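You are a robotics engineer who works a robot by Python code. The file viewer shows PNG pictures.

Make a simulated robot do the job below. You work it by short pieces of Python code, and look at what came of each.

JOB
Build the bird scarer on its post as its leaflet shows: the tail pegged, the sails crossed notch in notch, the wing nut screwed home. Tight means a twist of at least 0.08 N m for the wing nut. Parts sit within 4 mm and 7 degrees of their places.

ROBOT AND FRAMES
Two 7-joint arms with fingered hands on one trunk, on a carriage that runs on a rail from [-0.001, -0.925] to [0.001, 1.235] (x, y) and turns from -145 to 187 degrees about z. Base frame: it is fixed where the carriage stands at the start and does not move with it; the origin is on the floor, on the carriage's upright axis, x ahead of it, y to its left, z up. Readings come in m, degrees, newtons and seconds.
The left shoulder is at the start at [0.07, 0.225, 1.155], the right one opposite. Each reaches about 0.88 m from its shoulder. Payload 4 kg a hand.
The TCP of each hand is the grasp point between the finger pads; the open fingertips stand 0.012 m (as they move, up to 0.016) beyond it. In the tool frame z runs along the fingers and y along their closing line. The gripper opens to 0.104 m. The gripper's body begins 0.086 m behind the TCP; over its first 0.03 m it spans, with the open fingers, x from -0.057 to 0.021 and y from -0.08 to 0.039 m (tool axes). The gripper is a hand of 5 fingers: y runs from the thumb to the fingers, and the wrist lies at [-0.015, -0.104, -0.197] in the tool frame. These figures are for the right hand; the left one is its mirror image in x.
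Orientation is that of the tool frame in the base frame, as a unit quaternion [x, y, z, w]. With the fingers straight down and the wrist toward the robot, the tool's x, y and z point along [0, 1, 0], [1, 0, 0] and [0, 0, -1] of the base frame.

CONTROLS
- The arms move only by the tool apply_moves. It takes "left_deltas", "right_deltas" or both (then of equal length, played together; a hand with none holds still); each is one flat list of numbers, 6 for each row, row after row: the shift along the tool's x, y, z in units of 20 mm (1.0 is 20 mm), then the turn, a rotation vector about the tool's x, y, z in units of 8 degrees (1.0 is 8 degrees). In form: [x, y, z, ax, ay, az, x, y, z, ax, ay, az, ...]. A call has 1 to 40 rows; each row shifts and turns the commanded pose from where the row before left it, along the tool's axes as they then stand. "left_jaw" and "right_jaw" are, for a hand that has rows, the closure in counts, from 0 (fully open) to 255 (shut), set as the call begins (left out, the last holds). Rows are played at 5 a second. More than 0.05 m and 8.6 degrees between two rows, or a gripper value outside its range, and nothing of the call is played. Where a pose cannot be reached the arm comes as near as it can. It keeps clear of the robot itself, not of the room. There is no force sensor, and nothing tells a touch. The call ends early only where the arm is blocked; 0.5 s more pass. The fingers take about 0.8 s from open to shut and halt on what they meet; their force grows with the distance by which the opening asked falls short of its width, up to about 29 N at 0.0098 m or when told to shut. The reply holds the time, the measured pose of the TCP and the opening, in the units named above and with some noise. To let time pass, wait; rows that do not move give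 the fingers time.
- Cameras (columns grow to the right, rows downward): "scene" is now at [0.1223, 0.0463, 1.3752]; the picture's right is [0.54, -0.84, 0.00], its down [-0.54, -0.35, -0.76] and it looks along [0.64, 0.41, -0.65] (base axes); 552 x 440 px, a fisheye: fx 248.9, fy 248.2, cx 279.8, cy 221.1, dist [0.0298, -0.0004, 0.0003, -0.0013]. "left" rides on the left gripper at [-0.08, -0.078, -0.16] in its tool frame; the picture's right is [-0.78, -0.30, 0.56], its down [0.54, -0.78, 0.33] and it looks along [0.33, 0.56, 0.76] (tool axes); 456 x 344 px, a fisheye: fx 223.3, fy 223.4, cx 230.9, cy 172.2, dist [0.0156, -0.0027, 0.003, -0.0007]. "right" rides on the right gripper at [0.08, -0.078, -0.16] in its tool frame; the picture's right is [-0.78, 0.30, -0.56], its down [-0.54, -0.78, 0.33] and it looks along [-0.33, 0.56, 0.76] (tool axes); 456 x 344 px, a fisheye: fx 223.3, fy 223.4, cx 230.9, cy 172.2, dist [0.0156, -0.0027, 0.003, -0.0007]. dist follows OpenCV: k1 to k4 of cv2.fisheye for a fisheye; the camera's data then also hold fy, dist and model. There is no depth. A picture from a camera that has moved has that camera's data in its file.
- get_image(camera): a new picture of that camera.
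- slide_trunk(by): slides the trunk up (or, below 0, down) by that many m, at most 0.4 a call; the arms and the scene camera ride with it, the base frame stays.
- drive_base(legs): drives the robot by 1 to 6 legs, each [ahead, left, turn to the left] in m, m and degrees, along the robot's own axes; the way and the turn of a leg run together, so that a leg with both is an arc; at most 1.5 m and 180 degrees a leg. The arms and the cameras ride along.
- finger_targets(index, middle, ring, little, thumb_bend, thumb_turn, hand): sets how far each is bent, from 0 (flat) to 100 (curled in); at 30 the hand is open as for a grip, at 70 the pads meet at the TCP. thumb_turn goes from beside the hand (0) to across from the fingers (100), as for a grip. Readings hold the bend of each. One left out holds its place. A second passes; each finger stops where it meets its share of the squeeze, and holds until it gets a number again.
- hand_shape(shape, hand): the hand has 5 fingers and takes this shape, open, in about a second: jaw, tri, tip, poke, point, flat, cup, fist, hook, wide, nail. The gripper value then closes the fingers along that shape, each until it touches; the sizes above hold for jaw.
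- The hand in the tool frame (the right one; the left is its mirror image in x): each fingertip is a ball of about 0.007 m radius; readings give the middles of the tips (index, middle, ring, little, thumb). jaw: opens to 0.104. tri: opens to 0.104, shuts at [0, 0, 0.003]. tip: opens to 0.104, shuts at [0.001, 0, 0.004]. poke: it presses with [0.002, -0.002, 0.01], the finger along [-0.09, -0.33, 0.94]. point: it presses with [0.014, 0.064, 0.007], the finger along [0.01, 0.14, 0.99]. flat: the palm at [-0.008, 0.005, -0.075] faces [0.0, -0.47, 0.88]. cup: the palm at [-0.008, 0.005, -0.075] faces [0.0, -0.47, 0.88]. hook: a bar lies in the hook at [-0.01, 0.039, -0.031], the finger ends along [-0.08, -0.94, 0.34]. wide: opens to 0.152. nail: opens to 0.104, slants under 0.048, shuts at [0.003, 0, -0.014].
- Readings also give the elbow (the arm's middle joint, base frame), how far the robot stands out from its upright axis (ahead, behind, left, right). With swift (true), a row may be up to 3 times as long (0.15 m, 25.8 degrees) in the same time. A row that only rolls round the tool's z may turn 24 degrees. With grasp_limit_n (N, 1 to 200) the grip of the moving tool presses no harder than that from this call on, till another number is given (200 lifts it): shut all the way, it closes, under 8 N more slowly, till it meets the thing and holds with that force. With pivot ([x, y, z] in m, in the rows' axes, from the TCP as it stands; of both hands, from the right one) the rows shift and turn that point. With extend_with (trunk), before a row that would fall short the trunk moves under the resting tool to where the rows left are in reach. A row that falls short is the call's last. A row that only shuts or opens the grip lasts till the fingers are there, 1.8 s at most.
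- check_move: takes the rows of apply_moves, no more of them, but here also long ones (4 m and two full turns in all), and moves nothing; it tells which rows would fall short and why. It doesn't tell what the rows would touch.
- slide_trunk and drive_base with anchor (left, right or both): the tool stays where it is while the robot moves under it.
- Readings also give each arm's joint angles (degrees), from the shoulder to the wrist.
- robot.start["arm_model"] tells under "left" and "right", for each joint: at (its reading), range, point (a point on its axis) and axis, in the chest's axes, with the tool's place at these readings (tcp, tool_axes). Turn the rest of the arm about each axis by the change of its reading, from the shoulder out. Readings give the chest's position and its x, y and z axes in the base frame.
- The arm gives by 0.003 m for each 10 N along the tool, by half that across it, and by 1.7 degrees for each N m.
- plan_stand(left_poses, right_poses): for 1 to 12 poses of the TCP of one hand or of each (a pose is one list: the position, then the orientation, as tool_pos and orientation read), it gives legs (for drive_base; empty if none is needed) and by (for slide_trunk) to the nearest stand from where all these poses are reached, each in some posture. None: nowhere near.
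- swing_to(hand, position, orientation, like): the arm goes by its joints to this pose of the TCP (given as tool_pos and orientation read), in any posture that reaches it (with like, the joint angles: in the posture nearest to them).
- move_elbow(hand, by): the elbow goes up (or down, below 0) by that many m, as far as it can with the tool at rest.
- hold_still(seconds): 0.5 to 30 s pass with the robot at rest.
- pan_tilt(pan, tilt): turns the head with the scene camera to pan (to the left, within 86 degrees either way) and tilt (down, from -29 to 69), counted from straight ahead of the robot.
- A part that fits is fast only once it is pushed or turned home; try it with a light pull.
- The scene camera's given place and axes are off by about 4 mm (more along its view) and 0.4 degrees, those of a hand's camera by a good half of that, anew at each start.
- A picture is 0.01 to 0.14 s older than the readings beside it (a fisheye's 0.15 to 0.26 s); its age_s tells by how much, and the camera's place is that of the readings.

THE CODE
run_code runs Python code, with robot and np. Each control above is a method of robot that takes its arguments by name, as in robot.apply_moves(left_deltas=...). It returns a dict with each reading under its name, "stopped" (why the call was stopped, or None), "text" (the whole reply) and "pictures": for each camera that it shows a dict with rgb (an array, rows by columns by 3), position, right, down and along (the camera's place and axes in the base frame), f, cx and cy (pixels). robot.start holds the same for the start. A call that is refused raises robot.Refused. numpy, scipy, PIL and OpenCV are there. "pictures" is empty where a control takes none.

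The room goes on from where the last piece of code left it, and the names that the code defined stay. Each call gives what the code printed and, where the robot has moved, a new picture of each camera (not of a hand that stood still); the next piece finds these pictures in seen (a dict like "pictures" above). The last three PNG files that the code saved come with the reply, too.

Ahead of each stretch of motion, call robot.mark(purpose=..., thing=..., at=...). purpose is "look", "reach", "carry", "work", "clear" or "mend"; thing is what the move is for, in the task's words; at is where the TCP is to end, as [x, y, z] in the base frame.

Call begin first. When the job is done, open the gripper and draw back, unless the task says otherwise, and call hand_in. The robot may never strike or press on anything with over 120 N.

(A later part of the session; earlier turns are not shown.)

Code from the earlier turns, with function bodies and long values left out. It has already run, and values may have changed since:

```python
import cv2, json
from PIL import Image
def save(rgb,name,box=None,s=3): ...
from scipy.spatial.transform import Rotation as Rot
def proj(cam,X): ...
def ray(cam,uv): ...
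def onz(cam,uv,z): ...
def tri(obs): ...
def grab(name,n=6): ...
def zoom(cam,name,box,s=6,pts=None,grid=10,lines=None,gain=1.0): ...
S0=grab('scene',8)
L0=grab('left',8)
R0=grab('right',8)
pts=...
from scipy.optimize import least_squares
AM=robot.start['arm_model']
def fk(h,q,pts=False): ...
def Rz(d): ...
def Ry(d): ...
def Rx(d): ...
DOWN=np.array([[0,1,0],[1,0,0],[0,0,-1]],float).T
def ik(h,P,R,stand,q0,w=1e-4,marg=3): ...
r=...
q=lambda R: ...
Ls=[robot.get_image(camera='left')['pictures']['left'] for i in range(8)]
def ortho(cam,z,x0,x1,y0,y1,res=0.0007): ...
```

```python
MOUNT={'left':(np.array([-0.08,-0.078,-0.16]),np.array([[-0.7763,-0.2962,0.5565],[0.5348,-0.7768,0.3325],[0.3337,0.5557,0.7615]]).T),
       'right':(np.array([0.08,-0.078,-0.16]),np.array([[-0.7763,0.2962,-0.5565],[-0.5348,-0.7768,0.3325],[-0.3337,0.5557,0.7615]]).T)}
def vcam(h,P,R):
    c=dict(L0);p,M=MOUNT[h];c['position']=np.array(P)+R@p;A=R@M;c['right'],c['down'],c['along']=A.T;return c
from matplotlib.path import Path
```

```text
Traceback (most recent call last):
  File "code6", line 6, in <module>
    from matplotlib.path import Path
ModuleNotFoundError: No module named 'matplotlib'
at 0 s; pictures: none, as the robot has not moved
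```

```python
handL=np.array([[0,212],[60,212],[150,132],[180,132],[228,152],[228,168],[195,190],[212,215],[232,252],[268,268],[268,290],[235,282],[160,250],[125,305],[120,344],[0,344]],np.float32)
corn=np.array([[1.111,0.843,1.09],[0.981,1.241,1.092],[0.844,1.19,0.84],[0.974,0.791,0.84]])
ctr=corn.mean(0);nrm=np.cross(corn[1]-corn[0],corn[2]-corn[1]);nrm/=np.linalg.norm(nrm);nrm*=np.sign(nrm[2]);print(ctr,nrm)
gridp=np.array([corn[0]+a*(corn[1]-corn[0])+b*(corn[3]-corn[0]) for a in np.linspace(0,1,5) for b in np.linspace(0.1,0.95,4)])
rng=np.random.default_rng(0);res=[]
q0=np.array(robot.start['left_joint angles'])
for i in range(30000):
    R=Rot.from_rotvec(rng.normal(size=3)*0.7).as_matrix()@DOWN
    C=ctr+nrm*rng.uniform(0.27,0.34)+rng.normal(size=3)*0.03
    P=C-R@MOUNT['left'][0]
    if P[2]<1.03 or (P-ctr)@nrm<0.11: continue
    uv=proj(vcam('left',P,R),gridp)
    if uv[:,0].min()<20 or uv[:,0].max()>445 or uv[:,1].min()<3 or uv[:,1].max()>340: continue
    if np.hypot(*(uv-[231,172]).T).max()>240: continue
    if max(cv2.pointPolygonTest(handL,(float(u),float(v)),True) for u,v in uv)>-3: continue
    res.append((np.degrees(Rot.from_matrix(R@DOWN.T).magnitude()),P,R,cv2.contourArea(cv2.convexHull(uv.astype(np.float32)))))
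res.sort(key=lambda a:a[0]);print(len(res))
for a,P,R,ar in res[:25]:
    qq,e=ik('left',P,R,(0.48,0,1.155),q0)
    print(round(a),np.round(P,3),np.round(Rot.from_matrix(R@DOWN.T).as_rotvec(degrees=True)),int(ar),np.round(qq),round(e,4),np.round(P+R@[0.015,-0.104,-0.197],2))
```

```text
[0.9775  1.01625 0.9655 ] [-0.82164497 -0.27089666  0.50151226]
19
48 [0.844 1.046 1.117] [ 39. -26. -14.] 36882 [ 87.  28. -13.  19.  29. -38. -58.] 0.0 [0.66 0.99 1.23]
49 [0.897 1.038 1.128] [ 30. -28. -27.] 39228 [ 94.  28. -31.   7.  68. -34. -82.] 0.054 [0.71 1.04 1.25]
50 [0.909 0.989 1.11 ] [ 43. -22. -13.] 43906 [ 92.  20. -45.   7.  39. -25. -43.] 0.031 [0.73 0.91 1.22]
52 [0.928 0.982 1.155] [ 39. -25. -25.] 39434 [ 95.  21. -27.   7.  45. -29. -70.] 0.0537 [0.74 0.95 1.28]
56 [0.874 1.014 1.09 ] [ 41. -31. -22.] 41833 [ 90.  26. -29.   7.  65. -28. -84.] 0.0044 [0.68 0.98 1.19]
57 [0.829 1.043 1.158] [ 46. -24. -24.] 31673 [-63. 144.  33.  35. -39.  19. 118.] 0.007 [0.64 0.99 1.27]
58 [0.849 0.998 1.13 ] [ 38. -37. -24.] 34887 [ 83.  39. -47.  36.  72. -32. -62.] 0.0 [0.64 0.98 1.22]
60 [0.857 1.005 1.143] [ 36. -38. -30.] 34824 [ 95.  30. -44.   7.  92. -39. -96.] 0.0014 [0.65 1.01 1.24]
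60 [0.897 1.019 1.126] [ 45. -26. -30.] 42308 [ 93.  24. -22.   7.  49. -31. -86.] 0.0328 [0.71 0.98 1.24]
60 [0.867 0.965 1.156] [ 44. -34. -24.] 34667 [ 85.  33. -43.  36.  53. -34. -53.] 0.0 [0.66 0.93 1.24]
61 [0.838 1.048 1.15 ] [ 33. -45. -26.] 34556 [-63. 144.   8.  36.  71.  28.  40.] 0.0172 [0.63 1.06 1.22]
64 [0.851 0.978 1.127] [ 48. -20. -37.] 31781 [ 88.  24. -15.  22.  31. -50. -79.] 0.0 [0.67 0.94 1.26]
64 [0.862 0.989 1.145] [ 47. -36. -25.] 37427 [ 80.  34. -33.  37.  52. -33. -64.] 0.0 [0.66 0.95 1.22]
66 [0.868 0.953 1.15 ] [ 48. -28. -35.] 33062 [ 87.  25. -20.  25.  42. -45. -78.] 0.0 [0.67 0.93 1.26]
66 [0.885 1.02  1.165] [ 51. -18. -37.] 35046 [ 98.  24. -27.   7.  44. -38. -88.] 0.037 [0.71 0.97 1.3 ]
66 [0.884 0.998 1.104] [ 54. -24. -29.] 42755 [ 91.  22. -30.   7.  46. -27. -82.] 0.0061 [0.7  0.94 1.21]
73 [0.876 0.965 1.116] [ 50. -28. -45.] 37172 [  94.   24.  -46.    7.   81.  -40. -104.] 0.006 [0.69 0.96 1.23]
73 [0.878 0.955 1.123] [ 57. -19. -42.] 35343 [ 95.  19. -15.   7.  30. -39. -91.] 0.0032 [0.7  0.91 1.25]
81 [0.866 0.982 1.1  ] [ 66. -26. -38.] 40227 [ 75.  30. -27.  39.  37. -36. -79.] 0.0 [0.67 0.92 1.18]
at 0 s; pictures: none, as the robot has not moved
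```

```python
from scipy.interpolate import CubicSpline, PchipInterpolator
from scipy.spatial.transform import Slerp
ST=dict(robot.start);LOG=[]
def upd(r):
    global ST
    if 'left_tool_pos' in r:
        ST=r;LOG.append({k:v for k,v in r.items() if k not in('pictures','text')})
    if r.get('stopped'): print('STOPPED:',r['stopped'])
    return r
def pose(h): return np.array(ST[h+'_tool_pos']),Rot.from_quat(ST[h+'_orientation']).as_matrix()
def stand(): return (ST['robot x, y, heading'][1],ST['robot x, y, heading'][2],ST['chest position'][2])
def rv(v): return Rot.from_rotvec(v,degrees=True).as_matrix()
def dense(start,wps,blend=0.25):
    pts=[start]+[(np.array(p,float),R) for p,R in wps];Ps=[];Rs=[]
    for (p0,R0),(p1,R1) in zip(pts[:-1],pts[1:]):
        w=Rot.from_matrix(R1@R0.T).as_rotvec()
        n=max(2,int(max(np.linalg.norm(p1-p0)/0.001,np.degrees(np.linalg.norm(w))/0.25)))
        for t in np.arange(n)/n: Ps.append(p0+t*(p1-p0));Rs.append(Rot.from_rotvec(w*t).as_matrix()@R0)
    Ps.append(pts[-1][0]);Rs.append(pts[-1][1])
    Ps=np.array(Ps);Q=Rot.from_matrix(np.array(Rs)).as_quat()
    for i in range(1,len(Q)):
        if Q[i]@Q[i-1]<0: Q[i]=-Q[i]
    if len(wps)>1 and blend:
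        K=int(blend*100);A=np.c_[Ps,Q];B=A.copy()
        for i in range(len(A)):
            k=min(K,i,len(A)-1-i);B[i]=A[i-k:i+k+1].mean(0)
        Ps=B[:,:3];Q=B[:,3:]
    return Ps,Rot.from_quat(Q)
def plen(D,v,w):
    Ps,Rs=D
    ds=np.maximum(np.linalg.norm(np.diff(Ps,axis=0),axis=1)/v,np.degrees((Rs[1:]*Rs[:-1].inv()).magnitude())/w)
    return np.r_[0,np.cumsum(ds+1e-9)]
def sample(D,s,n):
    wt=np.ones(n)
    if n>=6: wt[0]=wt[-1]=0.4;wt[1]=wt[-2]=0.8
    u=np.r_[0,np.cumsum(wt)];u=np.clip(u/u[-1]*s[-1],0,s[-1])
    P=np.stack([np.interp(u,s,D[0][:,i]) for i in range(3)],-1);R=Slerp(s,D[1])(u).as_matrix()
    return P,R
def rows(P,R):
    out=[]
    for i in range(len(P)-1):
        out.append(np.r_[R[i].T@(P[i+1]-P[i])/0.02,Rot.from_matrix(R[i].T@R[i+1]).as_rotvec(degrees=True)/8])
    return np.array(out)
def plan(left=None,right=None,v=0.035,w=7,blend=0.25,starts=None):
    D={h:dense((starts or {}).get(h) or pose(h),x,blend) for h,x in (('left',left),('right',right)) if x}
    S={h:plen(D[h],v,w) for h in D};L=max(s[-1] for s in S.values())
    n=max(1,int(np.ceil(L-1e-3)));n=n+2 if n>=4 else n
    return {h:sample(D[h],S[h],n) for h in D}
def chk(pl,verbose=True):
    for h,(P,R) in pl.items():
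        r=rows(P,R);print(h,len(r),'rows')
        for i in range(0,min(len(r),40),40): print(robot.check_move(**{h+'_deltas':r[:40].ravel().tolist()})['text'])
def play(pl,**kw):
    rr={h:rows(*pl[h]) for h in pl};n=len(next(iter(rr.values())))
    for i in range(0,n,40):
        r=upd(robot.apply_moves(**{h+'_deltas':rr[h][i:i+40].ravel().tolist() for h in rr},**kw))
        if r['stopped']: break
    for h in pl:
        p,R=pose(h);print(h,'at',np.round(p,4),'err mm',np.round((p-pl[h][0][-1])*1000,1),'deg',np.round(Rot.from_matrix(R@pl[h][1][-1].T).as_rotvec(degrees=True),1),'w',ST[h+'_gripper_width'],'q',np.round(ST[h+'_joint angles']))
    return r
def go(left=None,right=None,v=0.035,w=7,blend=0.25,**kw): return play(plan(left,right,v,w,blend),**kw)
robot.mark(purpose='look',thing='leaflet',at=[0.315,0.975,1.11])
r=upd(robot.drive_base(legs=[[0,0.50,0]]));print(r['text'])
S1=grab('scene');L1=grab('left');R1=grab('right')
```

```text
t: 3.4
left_tool_pos: [0.3157, 0.9779, 1.1093]
left_orientation: [0.707, 0.707, 0.0, 0.0]
left_gripper_width: 0.1036
left_shape: jaw
left_bend: [30.0, 30.0, 30.0, 30.0, 30.0, 97.0]
left_fingertips: [[-0.0056, 0.0579, 0.003], [0.0107, 0.0583, 0.0042], [0.0287, 0.0606, 0.0], [0.0435, 0.057, -0.0184], [-0.0003, -0.0588, 0.0022]]
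left_joint angles: [-21.4, 67.1, 74.8, 125.9, 88.6, -108.4, 14.4]
left_elbow: [0.0344, 1.0477, 1.0467]
right_tool_pos: [0.4436, 0.5831, 1.1779]
right_orientation: [0.707, 0.707, 0.0, 0.001]
right_gripper_width: 0.1036
right_shape: jaw
right_bend: [30.0, 30.0, 30.0, 30.0, 30.0, 97.0]
right_fingertips: [[0.006, 0.0576, 0.0029], [-0.0108, 0.0596, 0.0037], [-0.0277, 0.0594, -0.0001], [-0.0432, 0.057, -0.0192], [0.0001, -0.0596, 0.0032]]
right_joint angles: [118.0, 7.4, -78.5, 100.5, -97.0, 101.7, -88.5]
right_elbow: [0.3679, 0.2528, 1.3188]
trunk travel left (down, up): [-0.65, 0.29]
robot x, y, heading: [-0.0009, 0.5034, -0.0]
stands out: [0.52, 0.228, 0.953, 1.648]
chest position: [-0.0001, 0.502, 1.1557]
chest axes: [[1.0, 0.0001, 0.0], [-0.0001, 1.0, -0.0008], [0.0, 0.0008, 1.0]]
head pan, tilt: [32.7, 40.2]
at 3 s; pictures: scene, right, left
```

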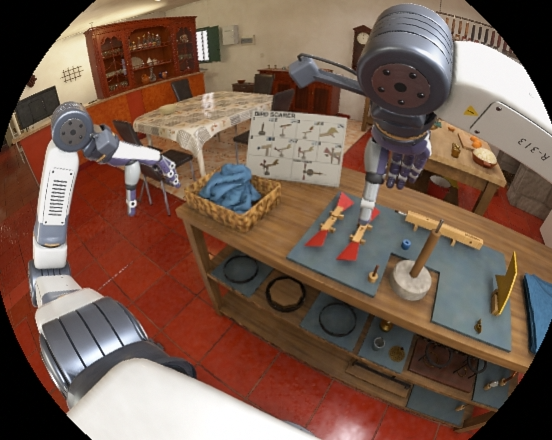

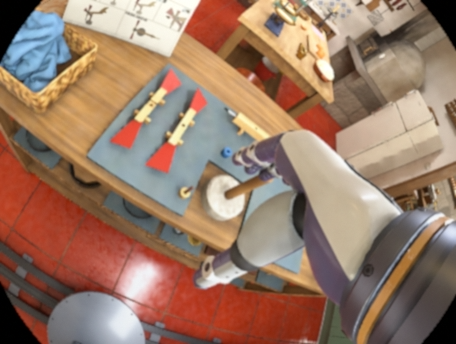

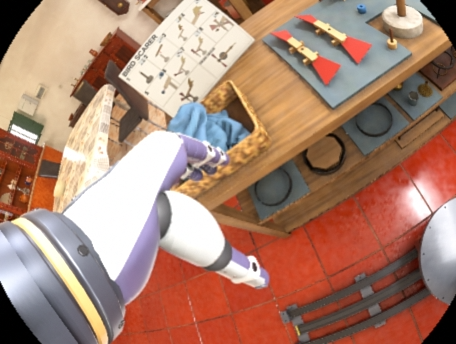

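```python
def rect(cam,corn,W=1400,H=990,gain=1):
    a,b=np.meshgrid(np.linspace(-.03,1.03,W),np.linspace(-.03,1.03,H))
    X=corn[1]+a.reshape(-1,1)*(corn[0]-corn[1])+b.reshape(-1,1)*(corn[2]-corn[1])
    uv=proj(cam,X).astype(np.float32)
    return cv2.remap(np.clip(cam['rgb']*gain,0,255).astype(np.uint8),uv[:,0].reshape(H,W),uv[:,1].reshape(H,W),cv2.INTER_LANCZOS4)
Image.fromarray(rect(L1,corn,gain=0.9)).save('a.png');Image.fromarray(rect(S1,corn,gain=1.2)).save('b.png')
zoom(S1,'c.png',(295,180,535,350),6)
```

```text
at 3 s; pictures: a.png, b.png, c.png
```

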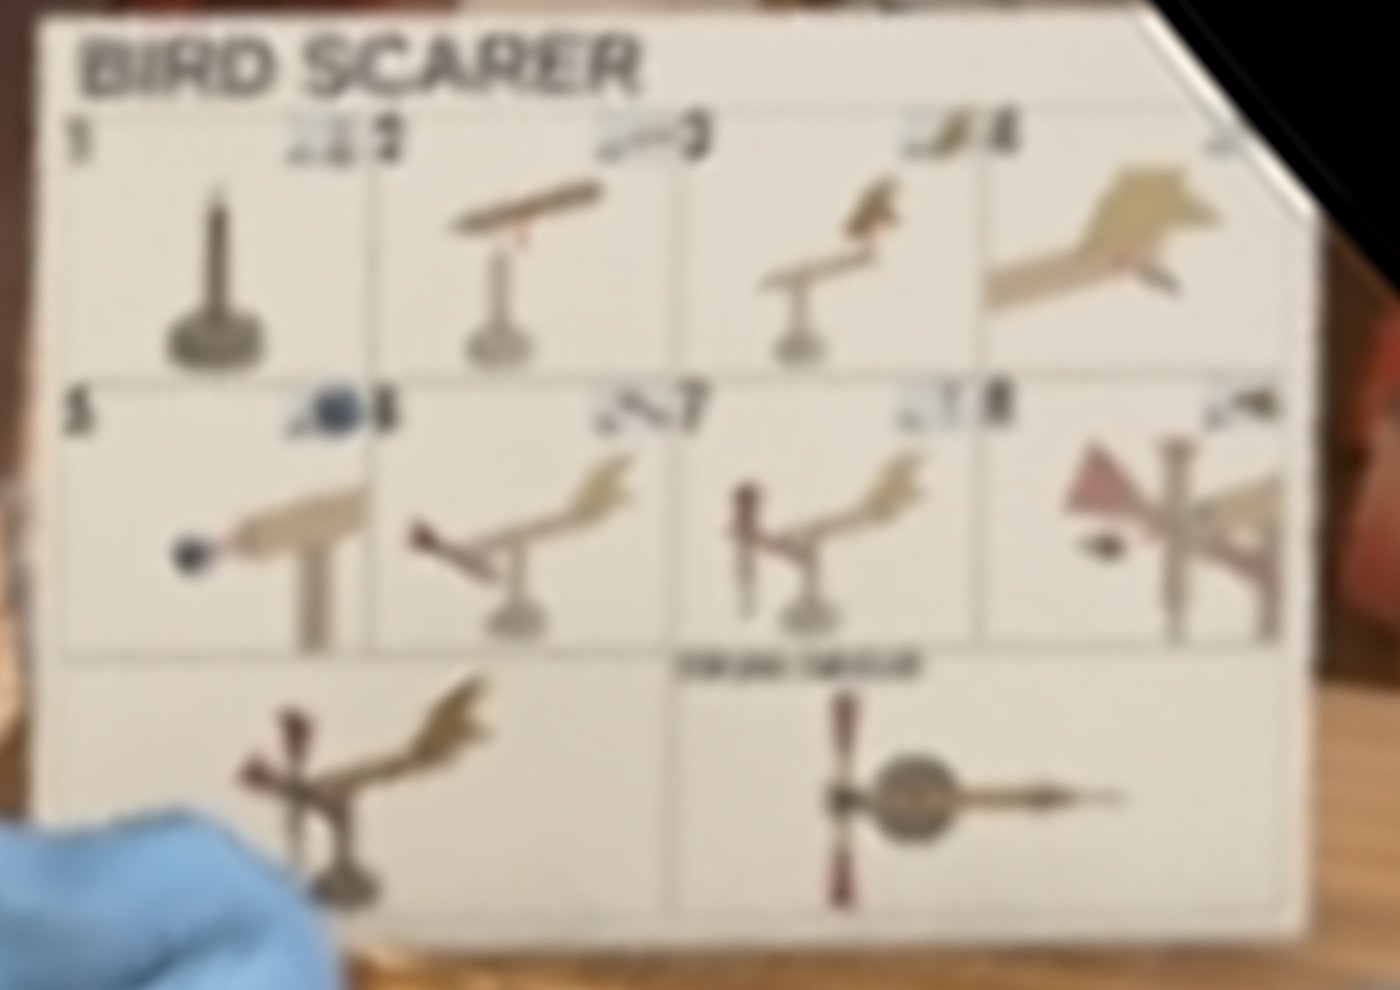

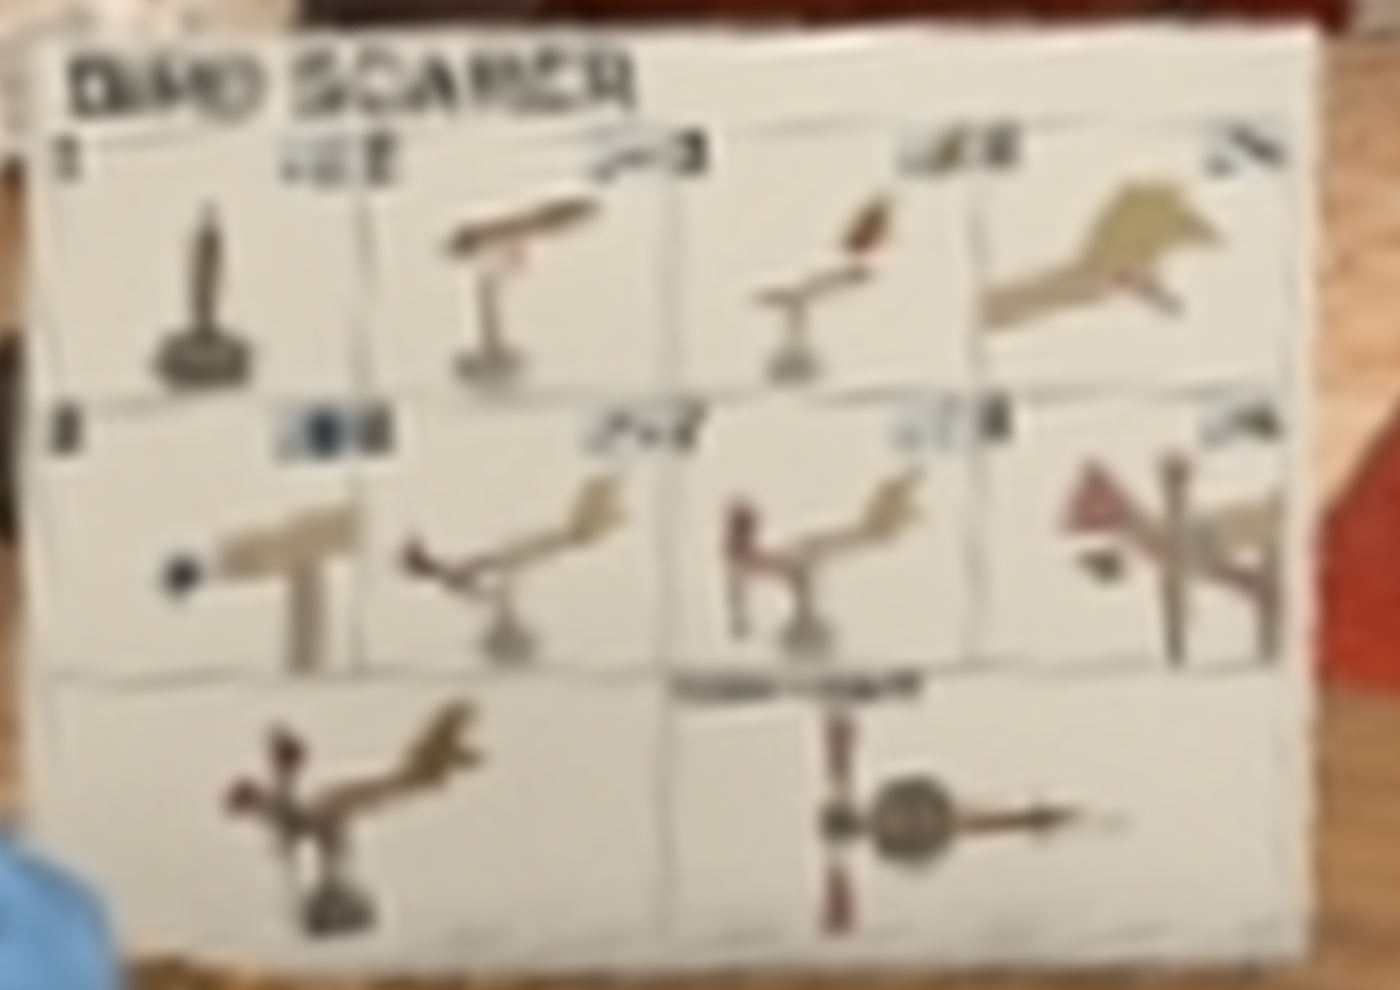

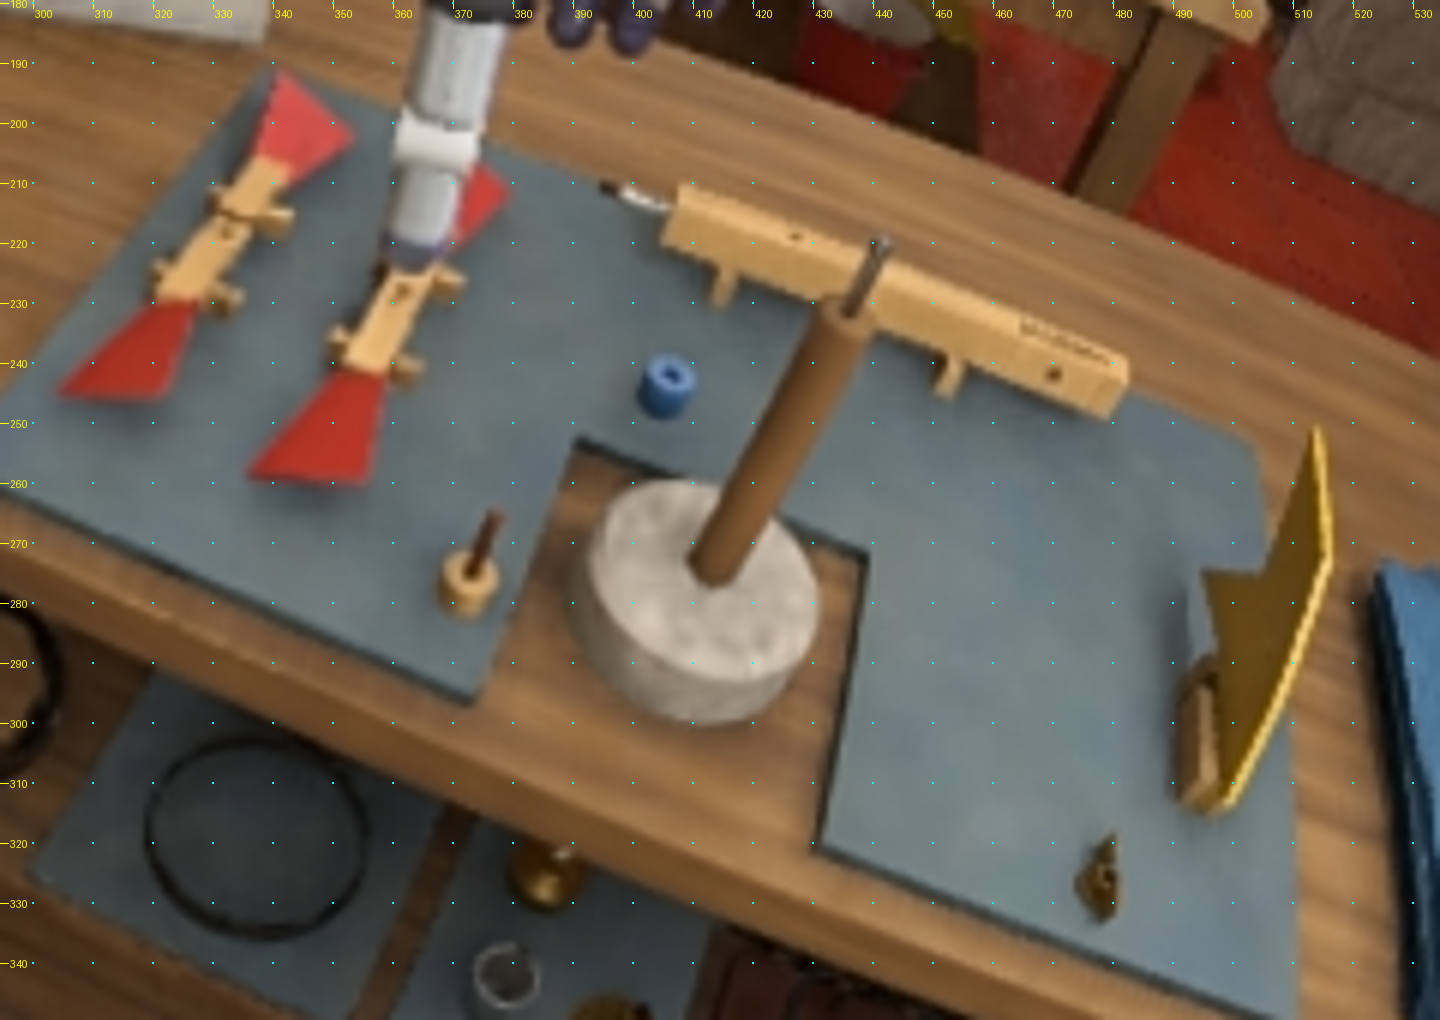

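```python
def track(h,P,R,st,q0,verbose=True):
    qs=[];q=np.array(q0,float);worst=0
    for p,r in zip(P,R):
        q,e=ik(h,p,r,st,q);qs.append(q);worst=max(worst,e)
    return np.array(qs),worst
def armpts(h,q,st):
    P,R,o=fk(h,q,True);return (Rz(st[1])@o.T).T+[0,st[0],st[2]]
for hd in (25,30):
    st=(0.503,hd,1.155)
    q=ST['right_joint angles']
    for name,P,R in [('now',*pose('right')),('pre',[0.885,0.37,0.96],DOWN),('bar',[0.893,0.37,0.878],DOWN),('post',[0.64,0.37,1.10],DOWN),('tail',[0.70,0.143,0.92],Rz(90)@DOWN),('tail lean',[0.70,0.143,0.92],Ry(-15)@Rz(90)@DOWN),('tail in',[0.64,0.23,1.11],DOWN)]:
        q,e=ik('right',P,R,st,q);print(hd,name,np.round(q),round(e,4),np.round(armpts('right',q,st)[3],2))
    q=ST['left_joint angles']
    for name,P,R in [('now',*pose('left')),('wait',[0.60,0.64,1.08],Rx(-15)@DOWN),('nose',[0.64,0.455,1.04],Rx(-15)@DOWN),('peg',[0.588,0.539,0.895],DOWN),('peg',[0.588,0.539,0.895],Rz(-45)@DOWN)]:
        q,e=ik('left',P,R,st,q);print(hd,name,np.round(q),round(e,4),np.round(armpts('left',q,st)[3],2))
print(np.round(Rx(-15)@DOWN,2))
print(proj(vcam('left',[0.60,0.64,1.08],Rx(-15)@DOWN),[[0.64,0.434,1.06],[0.64,0.434,0.87],[0.588,0.539,0.89]]))
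```

```text
25 now [122.  34. -82. 119. -90. 112. -75.] 0.0 [0.46 0.28 1.31]
25 pre [  91.   45.  -92.   46. -107.   57. -148.] 0.0 [0.48 0.23 1.16]
25 bar [  83.   41.  -92.   39. -106.   48. -149.] 0.0 [0.49 0.25 1.12]
25 post [ 105.   73.  -81.  112. -111.   92. -120.] 0.0 [0.4  0.09 1.19]
25 tail [ -62.  129.  -18.   43. -151.  -84. -125.] 0.0 [0.45 0.17 1.24]
25 tail lean [ -43.  126.  -24.   63. -154.  -64. -139.] 0.0 [0.41 0.14 1.28]
25 tail in [   4.  144.  -38.  111. -161.   -9.  -50.] 0.0667 [0.24 0.14 1.42]
25 now [-37. 107.  57. 116. 100. -65.  17.] 0.0 [-0.1   1.06  1.24]
25 wait [-63. 144.  71. 109.  79. -28.  68.] 0.1298 [0.12 1.01 1.28]
25 nose [-63. 144.  69. 119.  57. -21.  95.] 0.2774 [0.12 1.01 1.28]
25 peg [-63. 144.  56. 122.  43. -24.  94.] 0.2479 [0.12 1.01 1.27]
25 peg [-63. 144.  55. 119.  62.  -9.  42.] 0.2387 [0.12 1.02 1.27]
30 now [128.  40. -88. 122. -86. 110. -73.] 0.0 [0.46 0.28 1.33]
30 pre [  96.   54. -101.   53. -104.   55. -144.] 0.0 [0.49 0.22 1.17]
30 bar [  87.   51. -102.   47. -103.   46. -144.] 0.0 [0.5  0.24 1.14]
30 post [ 110.   81.  -86.  115. -110.   93. -121.] 0.0 [0.4  0.09 1.18]
30 tail [ -54.  123.  -24.   46. -155.  -83. -126.] 0.0 [0.45 0.17 1.25]
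30 tail lean [ -33.  121.  -34.   65. -156.  -64. -139.] 0.0 [0.41 0.14 1.29]
30 tail in [  10.  144.  -47.  111. -161.  -10.  -52.] 0.0691 [0.25 0.14 1.42]
30 now [-32. 119.  46. 113. 108. -54.  14.] 0.0 [-0.11  1.04  1.3 ]
30 wait [-63. 144.  71. 112.  76. -25.  70.] 0.1655 [0.08 1.02 1.28]
30 nose [-63. 144.  71. 121.  55. -20.  95.] 0.3116 [0.08 1.02 1.28]
30 peg [-63. 144.  58. 124.  41. -22.  94.] 0.2796 [0.08 1.02 1.27]
30 peg [-63. 144.  57. 122.  60.  -8.  41.] 0.2722 [0.08 1.02 1.27]
[[ 0.    1.    0.  ]
 [ 0.97  0.   -0.26]
 [-0.26  0.   -0.97]]
[[390.88753867 106.39831068]
 [365.52471733 178.82897126]
 [331.35866185 227.2655426 ]]
at 3 s; pictures: none, as the robot has not moved
```

```python
def zeroaxes(h):
    P0,R0_,o=fk(h,[0]*7,True);ax=[]
    for i in range(7):
        qq=np.zeros(7);qq[i]=10;ax.append(Rot.from_matrix(fk(h,qq)[1]@R0_.T).as_rotvec(degrees=True)/10)
    return np.round(ax),R0_
ZA={h:zeroaxes(h) for h in AM};print(ZA)
def wrap(a): return (a+180)%360-180
def ikall(h,P,R,st,sw=np.arange(-180,180,5)):
    y,hd,zc=st;Rc=Rz(hd);Pc=Rc.T@(np.array(P)-[0,y,zc]);Rt=Rc.T@R;sg=1 if h=='left' else -1
    S=np.array([0.07,0.225*sg,0]);W=Pc+Rt@[0.015*sg,-0.104,-0.197];d=W-S;D=np.linalg.norm(d)
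    l1,l2=np.hypot(.34,.02),np.hypot(.32,.02)
    if D>l1+l2-0.002: return []
    ax,R00=ZA[h]
    q4=np.degrees(np.arccos((D*D-l1*l1-l2*l2)/(2*l1*l2))+np.arctan2(.02,.34)+np.arctan2(.02,.32))
    R4=rv(ax[3]*q4);e0=np.array([.02,0,-.34]);w0=e0+R4@[-.02,0,-.32]
    def frame(a,b):
        a=a/np.linalg.norm(a);b=b-a*(a@b);b/=np.linalg.norm(b);return np.stack([a,b,np.cross(a,b)],1)
    F0=frame(w0,e0);F1=frame(d,np.array([0,0,-1.]))
    Rs=F1@Rot.from_euler('x',(sw*sg).reshape(-1,1),degrees=True).as_matrix()@F0.T
    A=Rot.from_matrix(Rs).as_euler('YXZ',degrees=True)*[ax[0][1],ax[1][0],ax[2][2]]
    Rw=np.transpose(Rs@R4,(0,2,1))@Rt@R00.T
    i6=int(np.argmax(abs(ax[5])))
    B=Rot.from_matrix(Rw).as_euler('Z'+'XY'[i6]+'Z',degrees=True)*[ax[4][2],ax[5][i6],ax[6][2]]
    lo,hi=np.array(AM[h]['range']).T;out=[]
    for k in range(len(sw)):
        for a in (A[k],wrap(np.array([A[k][0]+180,180-A[k][1],A[k][2]+180]))):
            for b in (B[k],wrap(np.array([B[k][0]+180,-B[k][1],B[k][2]+180]))):
                qq=np.r_[a,q4,b];m=min((qq-lo).min(),(hi-qq).min())
                if m>0: out.append((m,sw[k],qq,Rc@(S+Rs[k]@e0)+[0,y,zc]))
    return out
def best(h,P,R,st,s6=None,show=True,name=''):
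    o=ikall(h,P,R,st)
    if s6: o=[a for a in o if a[2][5]*s6>0]
    if not o:
        if show: print(h,name,'none')
        return None
    b=max(o,key=lambda a:a[0]-0.05*abs(a[1]+45))
    if show: print(h,name,'margin',round(b[0]),'sw',b[1],np.round(b[2]),'elbow',np.round(b[3],2),'sw range',min(a[1] for a in o),max(a[1] for a in o))
    return b
import warnings;warnings.filterwarnings('ignore')
for h in AM:
    o=ikall(h,*pose(h),stand());b=min(o,key=lambda a:np.abs(a[2]-ST[h+'_joint angles']).sum());print(b)
st=(0.503,28,1.155)
for name,P,R in [('now',*pose('right')),('pre',[0.885,0.37,0.96],DOWN),('bar',[0.893,0.37,0.878],DOWN),('post',[0.64,0.37,1.10],DOWN),('tail',[0.70,0.143,0.92],Rz(90)@DOWN),('tail lean',[0.70,0.143,0.92],Ry(-15)@Rz(90)@DOWN),('tail in',[0.64,0.23,1.11],DOWN)]:
    best('right',P,R,st,1,name=name)
for name,P,R in [('now',*pose('left')),('wait',[0.60,0.64,1.08],Rx(-15)@DOWN),('nose',[0.64,0.455,1.04],Rx(-15)@DOWN),('peg',[0.588,0.539,0.895],DOWN),('peg',[0.588,0.539,0.895],Rz(-45)@DOWN)]:
    best('left',P,R,st,-1,name=name)
```

```text
{'left': (array([[ 0., -1.,  0.],
       [ 1., -0., -0.],
       [ 0.,  0.,  1.],
       [-0., -1.,  0.],
       [ 0.,  0.,  1.],
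       [-0., -1.,  0.],
       [ 0.,  0.,  1.]]), array([[ 1.68052283e-05,  7.98606437e-01, -6.01853650e-01],
       [ 1.00000004e+00, -4.94914106e-05, -3.77482600e-05],
       [-5.99325895e-05, -6.01853675e-01, -7.98606401e-01]])), 'right': (array([[ 0., -1.,  0.],
       [-1.,  0., -0.],
       [ 0., -0., -1.],
       [ 0., -1.,  0.],
       [ 0., -0., -1.],
       [ 0., -1., -0.],
       [ 0.,  0., -1.]]), array([[-5.64923014e-05,  7.98806954e-01, -6.01588242e-01],
       [ 1.00000040e+00,  9.82203016e-05,  3.60541730e-05],
       [ 8.83559218e-05, -6.01588406e-01, -7.98806582e-01]]))}
(np.float64(6.360757853788513), np.int64(40), array([ -20.64878091,   66.83473554,   74.12713339,  126.00201258,
         88.30516461, -108.63924215,   14.31627246]), array([0.03418991, 1.04855486, 1.04516267]))
(np.float64(15.100271043039584), np.int64(105), array([119.6980905 ,   7.72001643, -80.31896832, 100.66675791,
       -95.65525794,  99.89972896, -88.20391549]), array([0.36329772, 0.25226348, 1.32685294]))
right now margin 20 sw 120 [ 145.   36. -106.  121.  -80.   95.  -76.] elbow [0.4  0.25 1.39] sw range 100 150
right pre margin 23 sw -105 [ 96.   3. 103.  51.  95.  50. 149.] elbow [0.48 0.47 1.19] sw range -155 155
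right bar margin 22 sw -105 [ 89.   6. 107.  44.  97.  44. 150.] elbow [0.49 0.45 1.14] sw range -150 135
right post margin 30 sw 90 [ -35.  105.   53.  114. -105.   83. -117.] elbow [0.38 0.08 1.23] sw range -165 145
right tail margin 29 sw 105 [ 101.   78. -116.   45.  -41.   86.   80.] elbow [0.4  0.09 1.16] sw range -180 175
right tail lean margin 49 sw 110 [-15.  97.  -5.  64. -35.  66.  72.] elbow [0.35 0.05 1.19] sw range -180 175
right tail in margin 34 sw 95 [  34.  110.  -21.  109.  -93.   69. -138.] elbow [0.28 0.03 1.26] sw range -180 145
left now margin 30 sw 70 [ 85.  67. -56. 114.  89. -83.  19.] elbow [-0.06  1.07  1.15] sw range -150 140
left wait margin 28 sw 90 [ 99.   5. -84.  74.  81. -63.  50.] elbow [0.25 0.9  1.21] sw range 10 160
left nose none
left peg margin 10 sw 75 [ 76. -13. -84.  71.  43. -72.  58.] elbow [0.28 0.8  1.08] sw range 30 140
left peg margin 15 sw 80 [ 79.  -8. -86.  63.  80. -53.  -2.] elbow [0.28 0.83 1.1 ] sw range 20 145
at 3 s; pictures: none, as the robot has not moved
```

```python
def best(h,P,R,st,s6=None,show=True,name=''):
    o=ikall(h,P,R,st)
    if s6: o=[a for a in o if a[2][5]*s6>0]
    o=[a for a in o if -20<a[1]<130]
    if not o:
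        if show: print(h,name,'none')
        return None
    b=max(o,key=lambda a:min(a[0],30)-0.1*abs(a[1]-55))
    if show: print(h,name,'margin',round(b[0]),'sw',b[1],np.round(b[2]),'elbow',np.round(b[3],2),'sw range',min(a[1] for a in o),max(a[1] for a in o))
    return b
RL=Rx(-15)@DOWN
for st in [(0.39,-28,1.155),(0.39,7,1.155)]:
    for name,P,R in [('pre',[0.893,0.41,0.97],RL),('bar',[0.893,0.41,0.878],RL),('post',[0.64,0.414,1.10],RL),('on',[0.64,0.414,1.035],RL),('peg',[0.588,0.539,0.895],DOWN),('pegin',[0.6,0.255,1.035],np.array([[0,0,-1],[0,-1,0],[1,0,0]],float).T*[-1,1,1])]:
        best('left',P,R,st,-1,name=name)
for name,P,R in [('tail',[0.70,0.143,0.92],Rz(90)@DOWN),('tail in',[0.64,0.23,1.11],DOWN)]: best('right',P,R,st,1,name=name)
robot.mark(purpose='reach',thing='body of the bird scarer',at=[0.50,0.66,1.11])
r=upd(robot.drive_base(legs=[[0,-0.113,0],[0,0,-28]]));print(stand(),pose('left')[0],pose('right')[0])
S2=grab('scene');L2=grab('left');R2=grab('right')
```

```text
left pre margin 42 sw 55 [ 75.  37. -48.  44.  52. -64.  32.] elbow [0.5 0.6 1.1] sw range -15 125
left bar margin 38 sw 55 [ 67.  35. -45.  40.  50. -55.  31.] elbow [0.49 0.59 1.05] sw range -15 125
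left post margin 31 sw 80 [100.  69. -78. 113.  70. -84.  76.] elbow [0.43 0.77 1.18] sw range 40 125
left on margin 28 sw 70 [ 64.  66. -46. 116.  58. -87.  73.] elbow [0.44 0.76 1.1 ] sw range 25 125
left peg margin 15 sw 55 [ -0.  54.   7. 129.  33. -94.  50.] elbow [0.31 0.79 0.96] sw range -15 125
left pegin margin 16 sw 55 [ 35.  40. -49. 128. -20. -60. -26.] elbow [0.41 0.66 0.94] sw range -15 125
left pre none
left bar none
left post margin 30 sw 65 [ 86.  12. -61.  80.  57. -85.  59.] elbow [0.37 0.71 1.14] sw range 0 125
left on margin 32 sw 60 [ 77.  12. -59.  84.  49. -83.  58.] elbow [0.36 0.71 1.09] sw range -5 125
left peg margin 30 sw 60 [ 59.  27. -60. 101.  35. -85.  51.] elbow [0.29 0.79 1.  ] sw range -15 125
left pegin margin 29 sw 70 [ 66.   6. -84.  99. -17. -47.  -9.] elbow [0.35 0.67 1.02] sw range -5 125
right tail margin 31 sw 85 [ 84.  39. -82.  40. -59.  84.  96.] elbow [0.4  0.01 1.13] sw range -15 125
right tail in margin 30 sw 85 [ 104.   48.  -83.   97. -109.   85. -125.] elbow [ 0.36 -0.04  1.22] sw range 40 125
(0.3878, -27.7, 1.1549) [0.4987 0.6628 1.1085] [0.4298 0.2543 1.1786]
at 6 s; pictures: scene, right, left
```

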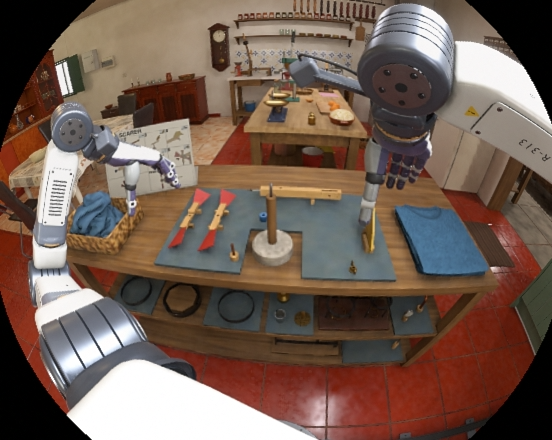

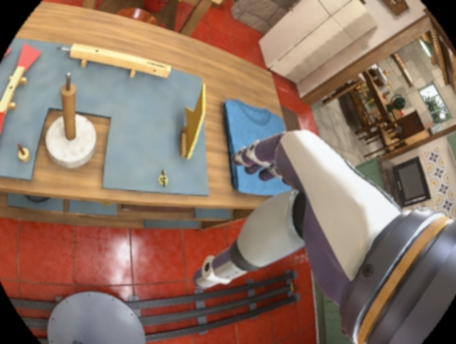

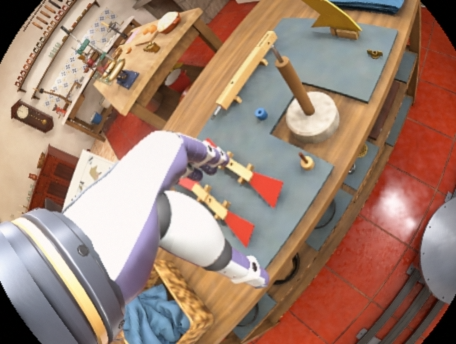

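```python
RL=Rx(-18)@DOWN
def restand(P,R,a,b):
    Q=Rz(b[1]-a[1]);return Q@(np.array(P)-[0,a[0],0])+[0,b[0],0],Q@R
PR,RR=restand([0.58,0.05,1.12],Rz(60)@DOWN,(0.388,7),stand())
pl=plan(left=[([0.76,0.53,1.09],Rz(-8)@Rx(-12)@DOWN)],right=[(PR,RR)],v=0.04)
chk(pl)
robot.mark(purpose='reach',thing='body of the bird scarer',at=[0.76,0.53,1.09])
play(pl);print(ST['left_elbow'],ST['right_elbow'])
S3=grab('scene');L3=grab('left');R3=grab('right')
```

```text
left 15 rows
every row is in reach
left fingertips at the last pose, as now bent (base frame): [[0.818, 0.515, 1.089], [0.821, 0.531, 1.084], [0.825, 0.548, 1.085], [0.824, 0.567, 1.1], [0.703, 0.537, 1.089]]
right 15 rows
right hand would fall short: row 11, 12, 13, 14, 15 (row 11: joint 7 at its end (1 is at the shoulder); short by 0.025 m and 3.0 degrees; another posture of the arm reaches the last pose; with extend_with the robot looks for a place from which the rows are in reach)
right fingertips at the last pose, as now bent (base frame): [[0.335, -0.191, 1.116], [0.343, -0.206, 1.115], [0.35, -0.222, 1.119], [0.355, -0.236, 1.138], [0.231, -0.247, 1.117]]
left at [0.7007 0.5606 1.0949] err mm [-59.3  30.6   4.9] deg [ 2.9 -0.9 -4.9] w 0.1036 q [-31. 100.  47.  97.  89. -67.  34.]
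right at [ 0.3259 -0.0855  1.1359] err mm [ 41.5 134.8  15.9] deg [  0.2   0.  -15.5] w 0.1037 q [  79.   60.  -42.  107.  -89.   92. -172.]
[0.3639, 0.8271, 1.2103] [-0.0175, -0.1808, 1.1337]
at 9 s; pictures: scene, right, left
```

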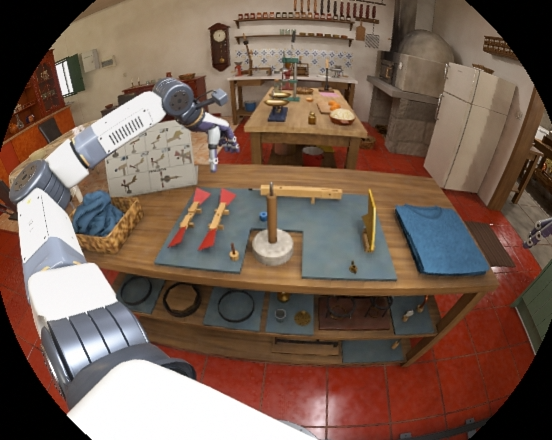

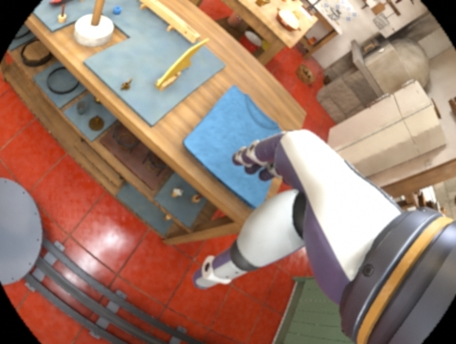

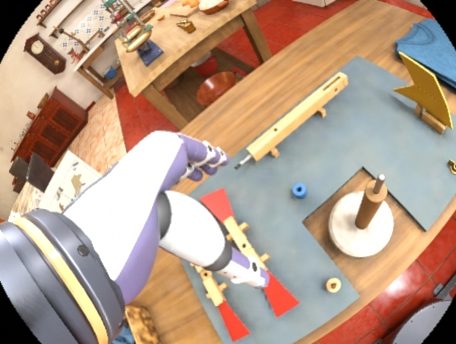

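```python
def ok(pl,quiet=False):
    good=True
    for h,(P,R) in pl.items():
        r=rows(P,R)
        if len(r)>40:
            idx=np.unique(np.round(np.linspace(0,len(P)-1,41)).astype(int));r=rows(P[idx],R[idx])
        t=robot.check_move(**{h+'_deltas':r.ravel().tolist()})['text'].split('\n')[0]
        if 'every row is in reach' not in t: good=False;print(h,len(r),t)
        elif not quiet: print(h,len(r),'rows ok')
    return good
def go(left=None,right=None,v=0.035,w=7,blend=0.25,**kw):
    pl=plan(left,right,v,w,blend)
    if not ok(pl,True): raise RuntimeError('not in reach; nothing moved')
    return play(pl,**kw)
ok(plan(left=[([0.80,0.48,1.05],RL),([0.893,0.41,0.95],RL),([0.893,0.41,0.88],RL)]))
ok(plan(left=[([0.80,0.48,1.05],RL),([0.893,0.41,0.95],RL),([0.893,0.41,0.88],RL),([0.893,0.41,0.95],RL),([0.75,0.414,1.1],RL),([0.64,0.414,1.1],RL)]))
st=stand()
for P in ([0.80,0.48,1.10],[0.87,0.43,1.03],[0.893,0.41,0.95]):
    o=[a for a in ikall('left',P,RL,st) if a[2][5]<0 and a[1] in (40,60,80,100,120)]
    print(P);[print('  ',a[1],np.round(a[2]),np.round(a[3],2)) for a in o]
zoom(L3,'a.png',(215,45,456,260),6)
```

```text
left 13 left hand would fall short: row 10, 11, 12, 13 (row 10: joint 1, 2 at its end (1 is at the shoulder); short by 0.013 m and 0.0 degrees; another posture of the arm reaches the last pose; with extend_with the robot looks for a place from which the rows are in reach)
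left 23 left hand would fall short: row 10, 11 (row 10: joint 1, 2 at its end (1 is at the shoulder); short by 0.033 m and 0.0 degrees; another posture of the arm reaches the last pose; with extend_with the robot looks for a place from which the rows are in reach)
[0.8, 0.48, 1.1]
   40 [ 68.  49. -23.  76.  49. -91.  36.] [0.48 0.67 1.08]
   60 [ 79.  59. -49.  76.  64. -80.  43.] [0.47 0.72 1.13]
   80 [102.  63. -85.  76.  79. -68.  47.] [0.45 0.74 1.19]
   100 [ 127.   61. -123.   76.   94.  -56.   48.] [0.43 0.74 1.25]
   100 [-53. 119.  57.  76.  94. -56.  48.] [0.43 0.74 1.25]
   120 [-39. 128.  29.  76. 112. -44.  44.] [0.42 0.72 1.31]
[0.87, 0.43, 1.03]
   40 [ 71.  39. -29.  55.  44. -76.  30.] [0.49 0.61 1.08]
   60 [ 79.  45. -53.  55.  60. -69.  37.] [0.49 0.64 1.12]
   80 [ 91.  49. -79.  55.  76. -60.  40.] [0.49 0.66 1.16]
   100 [ 105.   49. -107.   55.   93.  -51.   42.] [0.49 0.66 1.21]
   120 [ 116.   44. -133.   55.  113.  -41.   39.] [0.48 0.64 1.25]
   120 [-64. 136.  47.  55. 113. -41.  39.] [0.48 0.64 1.25]
[0.893, 0.41, 0.95]
   40 [ 68.  34. -30.  44.  43. -65.  27.] [0.49 0.59 1.06]
   60 [ 74.  39. -52.  44.  58. -59.  33.] [0.5  0.61 1.09]
   80 [ 83.  42. -77.  44.  75. -52.  37.] [0.5  0.62 1.12]
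   100 [  93.   42. -102.   44.   92.  -44.   38.] [0.5  0.62 1.16]
   120 [ 102.   39. -126.   44.  113.  -37.   35.] [0.5  0.61 1.19]
at 9 s; pictures: scene, a.png
```

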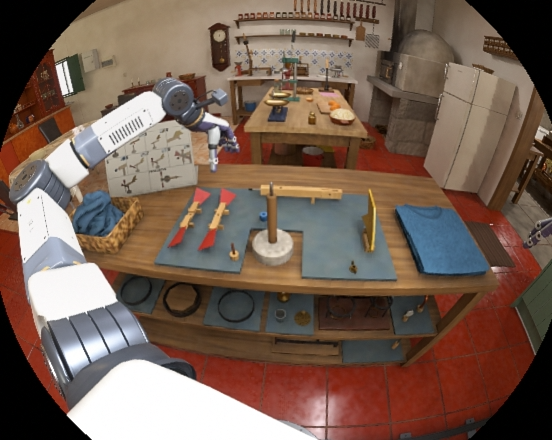

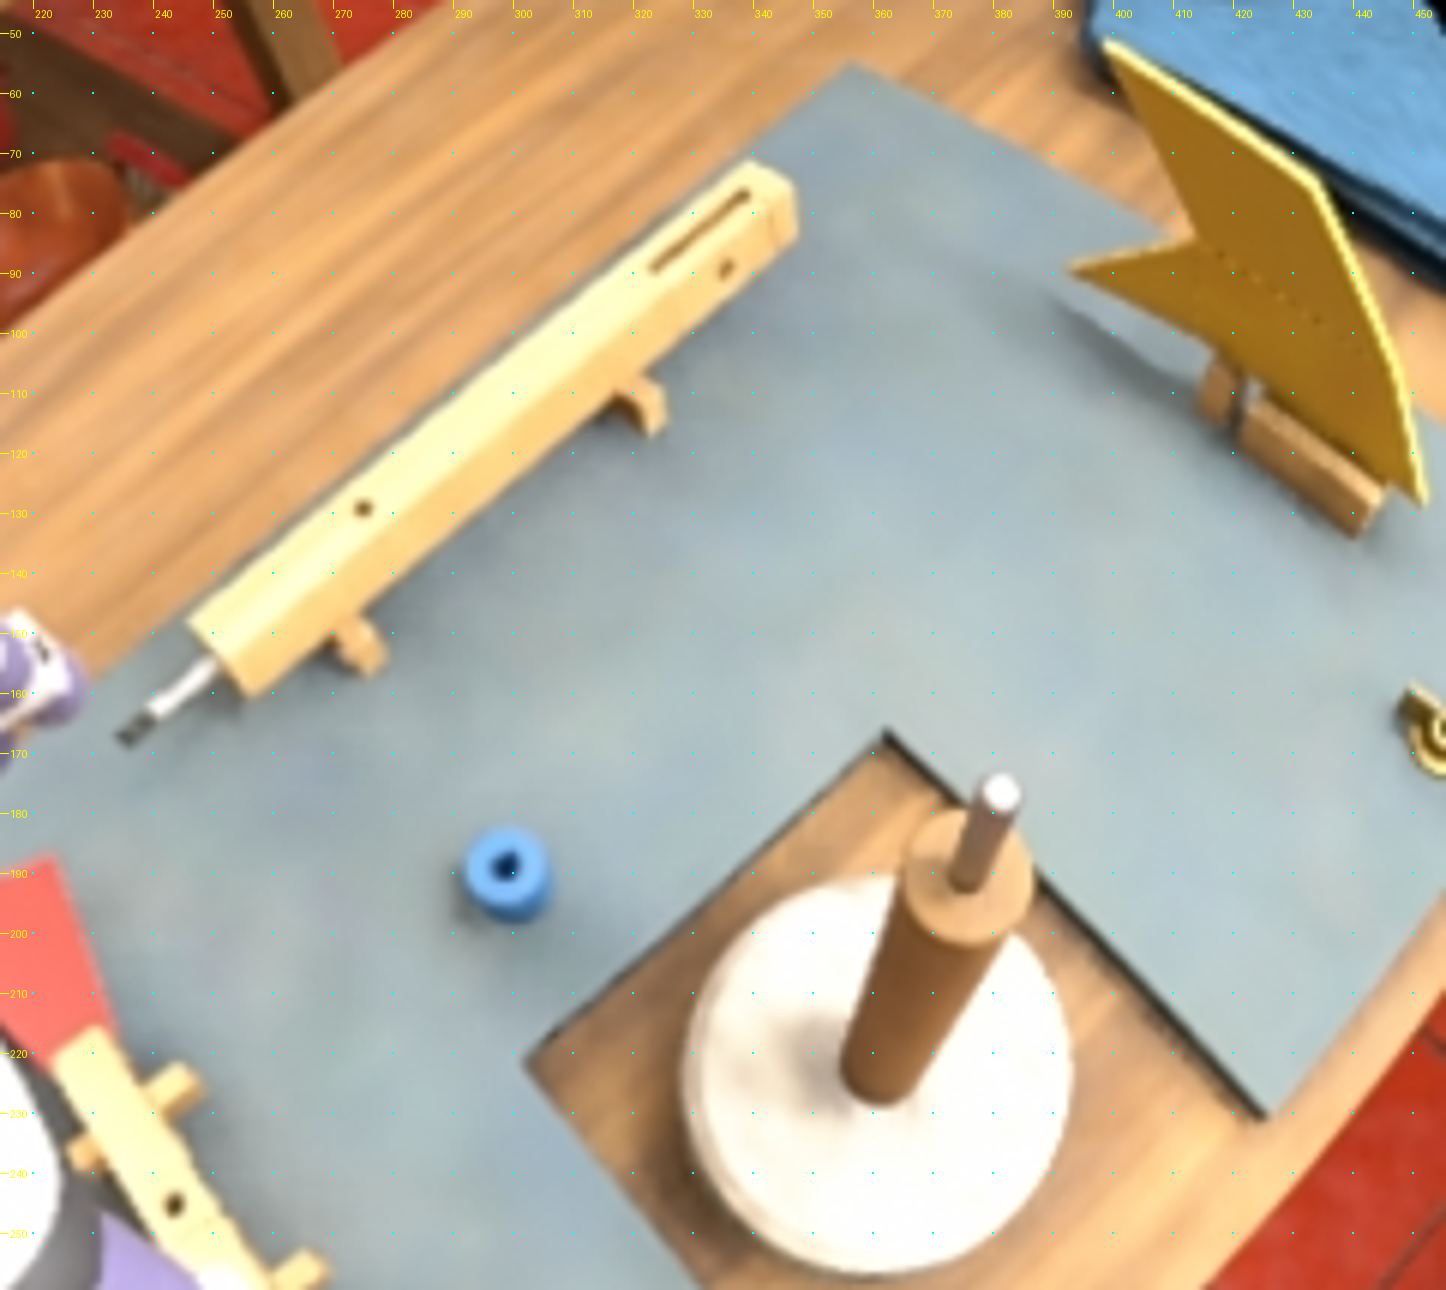

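```python
def simswing(h,q1,n=11):
    q0=np.array(ST[h+'_joint angles']);st=stand()
    for t in np.linspace(0,1,n):
        qq=q0+t*(q1-q0);P,R,o=fk(h,qq,True);T=lambda x:Rz(st[1])@x+[0,st[0],st[2]]
        print(round(t,1),'tcp',np.round(T(P),3),'wrist',np.round(T(o[5]),2),'elbow',np.round(T(o[3]),2),'z',np.round(Rz(st[1])@R[:,2],2))
def pick(h,P,R,sw,s6,st=None):
    o=[a for a in ikall(h,P,R,st or stand(),np.array([sw])) if a[2][5]*s6>0 and a[2][1]<90]
    return o[0][2] if o else None
for P,sw in (([0.86,0.45,1.06],80),([0.86,0.45,1.10],95)):
    q1=pick('left',P,RL,sw,-1);print(np.round(q1));simswing('left',q1)
```

```text
[ 95.  52. -81.  58.  78. -63.  40.]
0.0 tcp [0.699 0.56  1.094] wrist [0.61 0.63 1.29] elbow [0.37 0.82 1.21] z [-0.03 -0.15 -0.99]
0.1 tcp [0.715 0.613 1.081] wrist [0.62 0.68 1.27] elbow [0.35 0.84 1.19] z [-0.02 -0.23 -0.97]
0.2 tcp [0.727 0.65  1.057] wrist [0.63 0.72 1.24] elbow [0.34 0.85 1.16] z [-0.02 -0.31 -0.95]
0.3 tcp [0.738 0.665 1.026] wrist [0.64 0.74 1.21] elbow [0.34 0.84 1.13] z [-0.03 -0.38 -0.92]
0.4 tcp [0.75  0.658 0.995] wrist [0.66 0.75 1.18] elbow [0.36 0.83 1.11] z [-0.05 -0.45 -0.89]
0.5 tcp [0.766 0.632 0.97 ] wrist [0.68 0.73 1.15] elbow [0.37 0.82 1.09] z [-0.08 -0.49 -0.87]
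0.6 tcp [0.783 0.594 0.956] wrist [0.7  0.7  1.14] elbow [0.4  0.79 1.08] z [-0.11 -0.51 -0.85]
0.7 tcp [0.802 0.549 0.957] wrist [0.72 0.66 1.14] elbow [0.43 0.76 1.08] z [-0.13 -0.5  -0.86]
0.8 tcp [0.821 0.506 0.974] wrist [0.74 0.61 1.16] elbow [0.45 0.73 1.1 ] z [-0.12 -0.46 -0.88]
0.9 tcp [0.841 0.471 1.008] wrist [0.75 0.56 1.19] elbow [0.47 0.71 1.13] z [-0.08 -0.4  -0.91]
1.0 tcp [0.86 0.45 1.06] wrist [0.76 0.53 1.24] elbow [0.48 0.68 1.17] z [-0.   -0.31 -0.95]
[ 111.   50. -105.   55.   94.  -59.   39.]
0.0 tcp [0.699 0.56  1.094] wrist [0.61 0.63 1.29] elbow [0.37 0.82 1.21] z [-0.03 -0.15 -0.99]
0.1 tcp [0.713 0.613 1.075] wrist [0.62 0.68 1.26] elbow [0.35 0.84 1.19] z [-0.04 -0.25 -0.97]
0.2 tcp [0.722 0.643 1.045] wrist [0.63 0.73 1.23] elbow [0.34 0.85 1.16] z [-0.06 -0.35 -0.93]
0.3 tcp [0.732 0.649 1.009] wrist [0.64 0.74 1.19] elbow [0.35 0.84 1.13] z [-0.09 -0.45 -0.89]
0.4 tcp [0.744 0.63  0.976] wrist [0.66 0.74 1.15] elbow [0.36 0.83 1.1 ] z [-0.12 -0.52 -0.84]
0.5 tcp [0.759 0.592 0.953] wrist [0.69 0.71 1.13] elbow [0.38 0.81 1.09] z [-0.17 -0.56 -0.81]
0.6 tcp [0.775 0.546 0.946] wrist [0.71 0.67 1.12] elbow [0.41 0.78 1.09] z [-0.2  -0.57 -0.8 ]
0.7 tcp [0.793 0.5   0.955] wrist [0.73 0.62 1.13] elbow [0.44 0.75 1.1 ] z [-0.22 -0.54 -0.81]
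0.8 tcp [0.813 0.464 0.983] wrist [0.75 0.58 1.16] elbow [0.46 0.72 1.13] z [-0.2  -0.49 -0.85]
0.9 tcp [0.836 0.446 1.03 ] wrist [0.76 0.54 1.21] elbow [0.48 0.69 1.18] z [-0.13 -0.41 -0.9 ]
1.0 tcp [0.86 0.45 1.1 ] wrist [0.76 0.53 1.28] elbow [0.48 0.67 1.23] z [-0.   -0.31 -0.95]
at 9 s; pictures: none, as the robot has not moved
```

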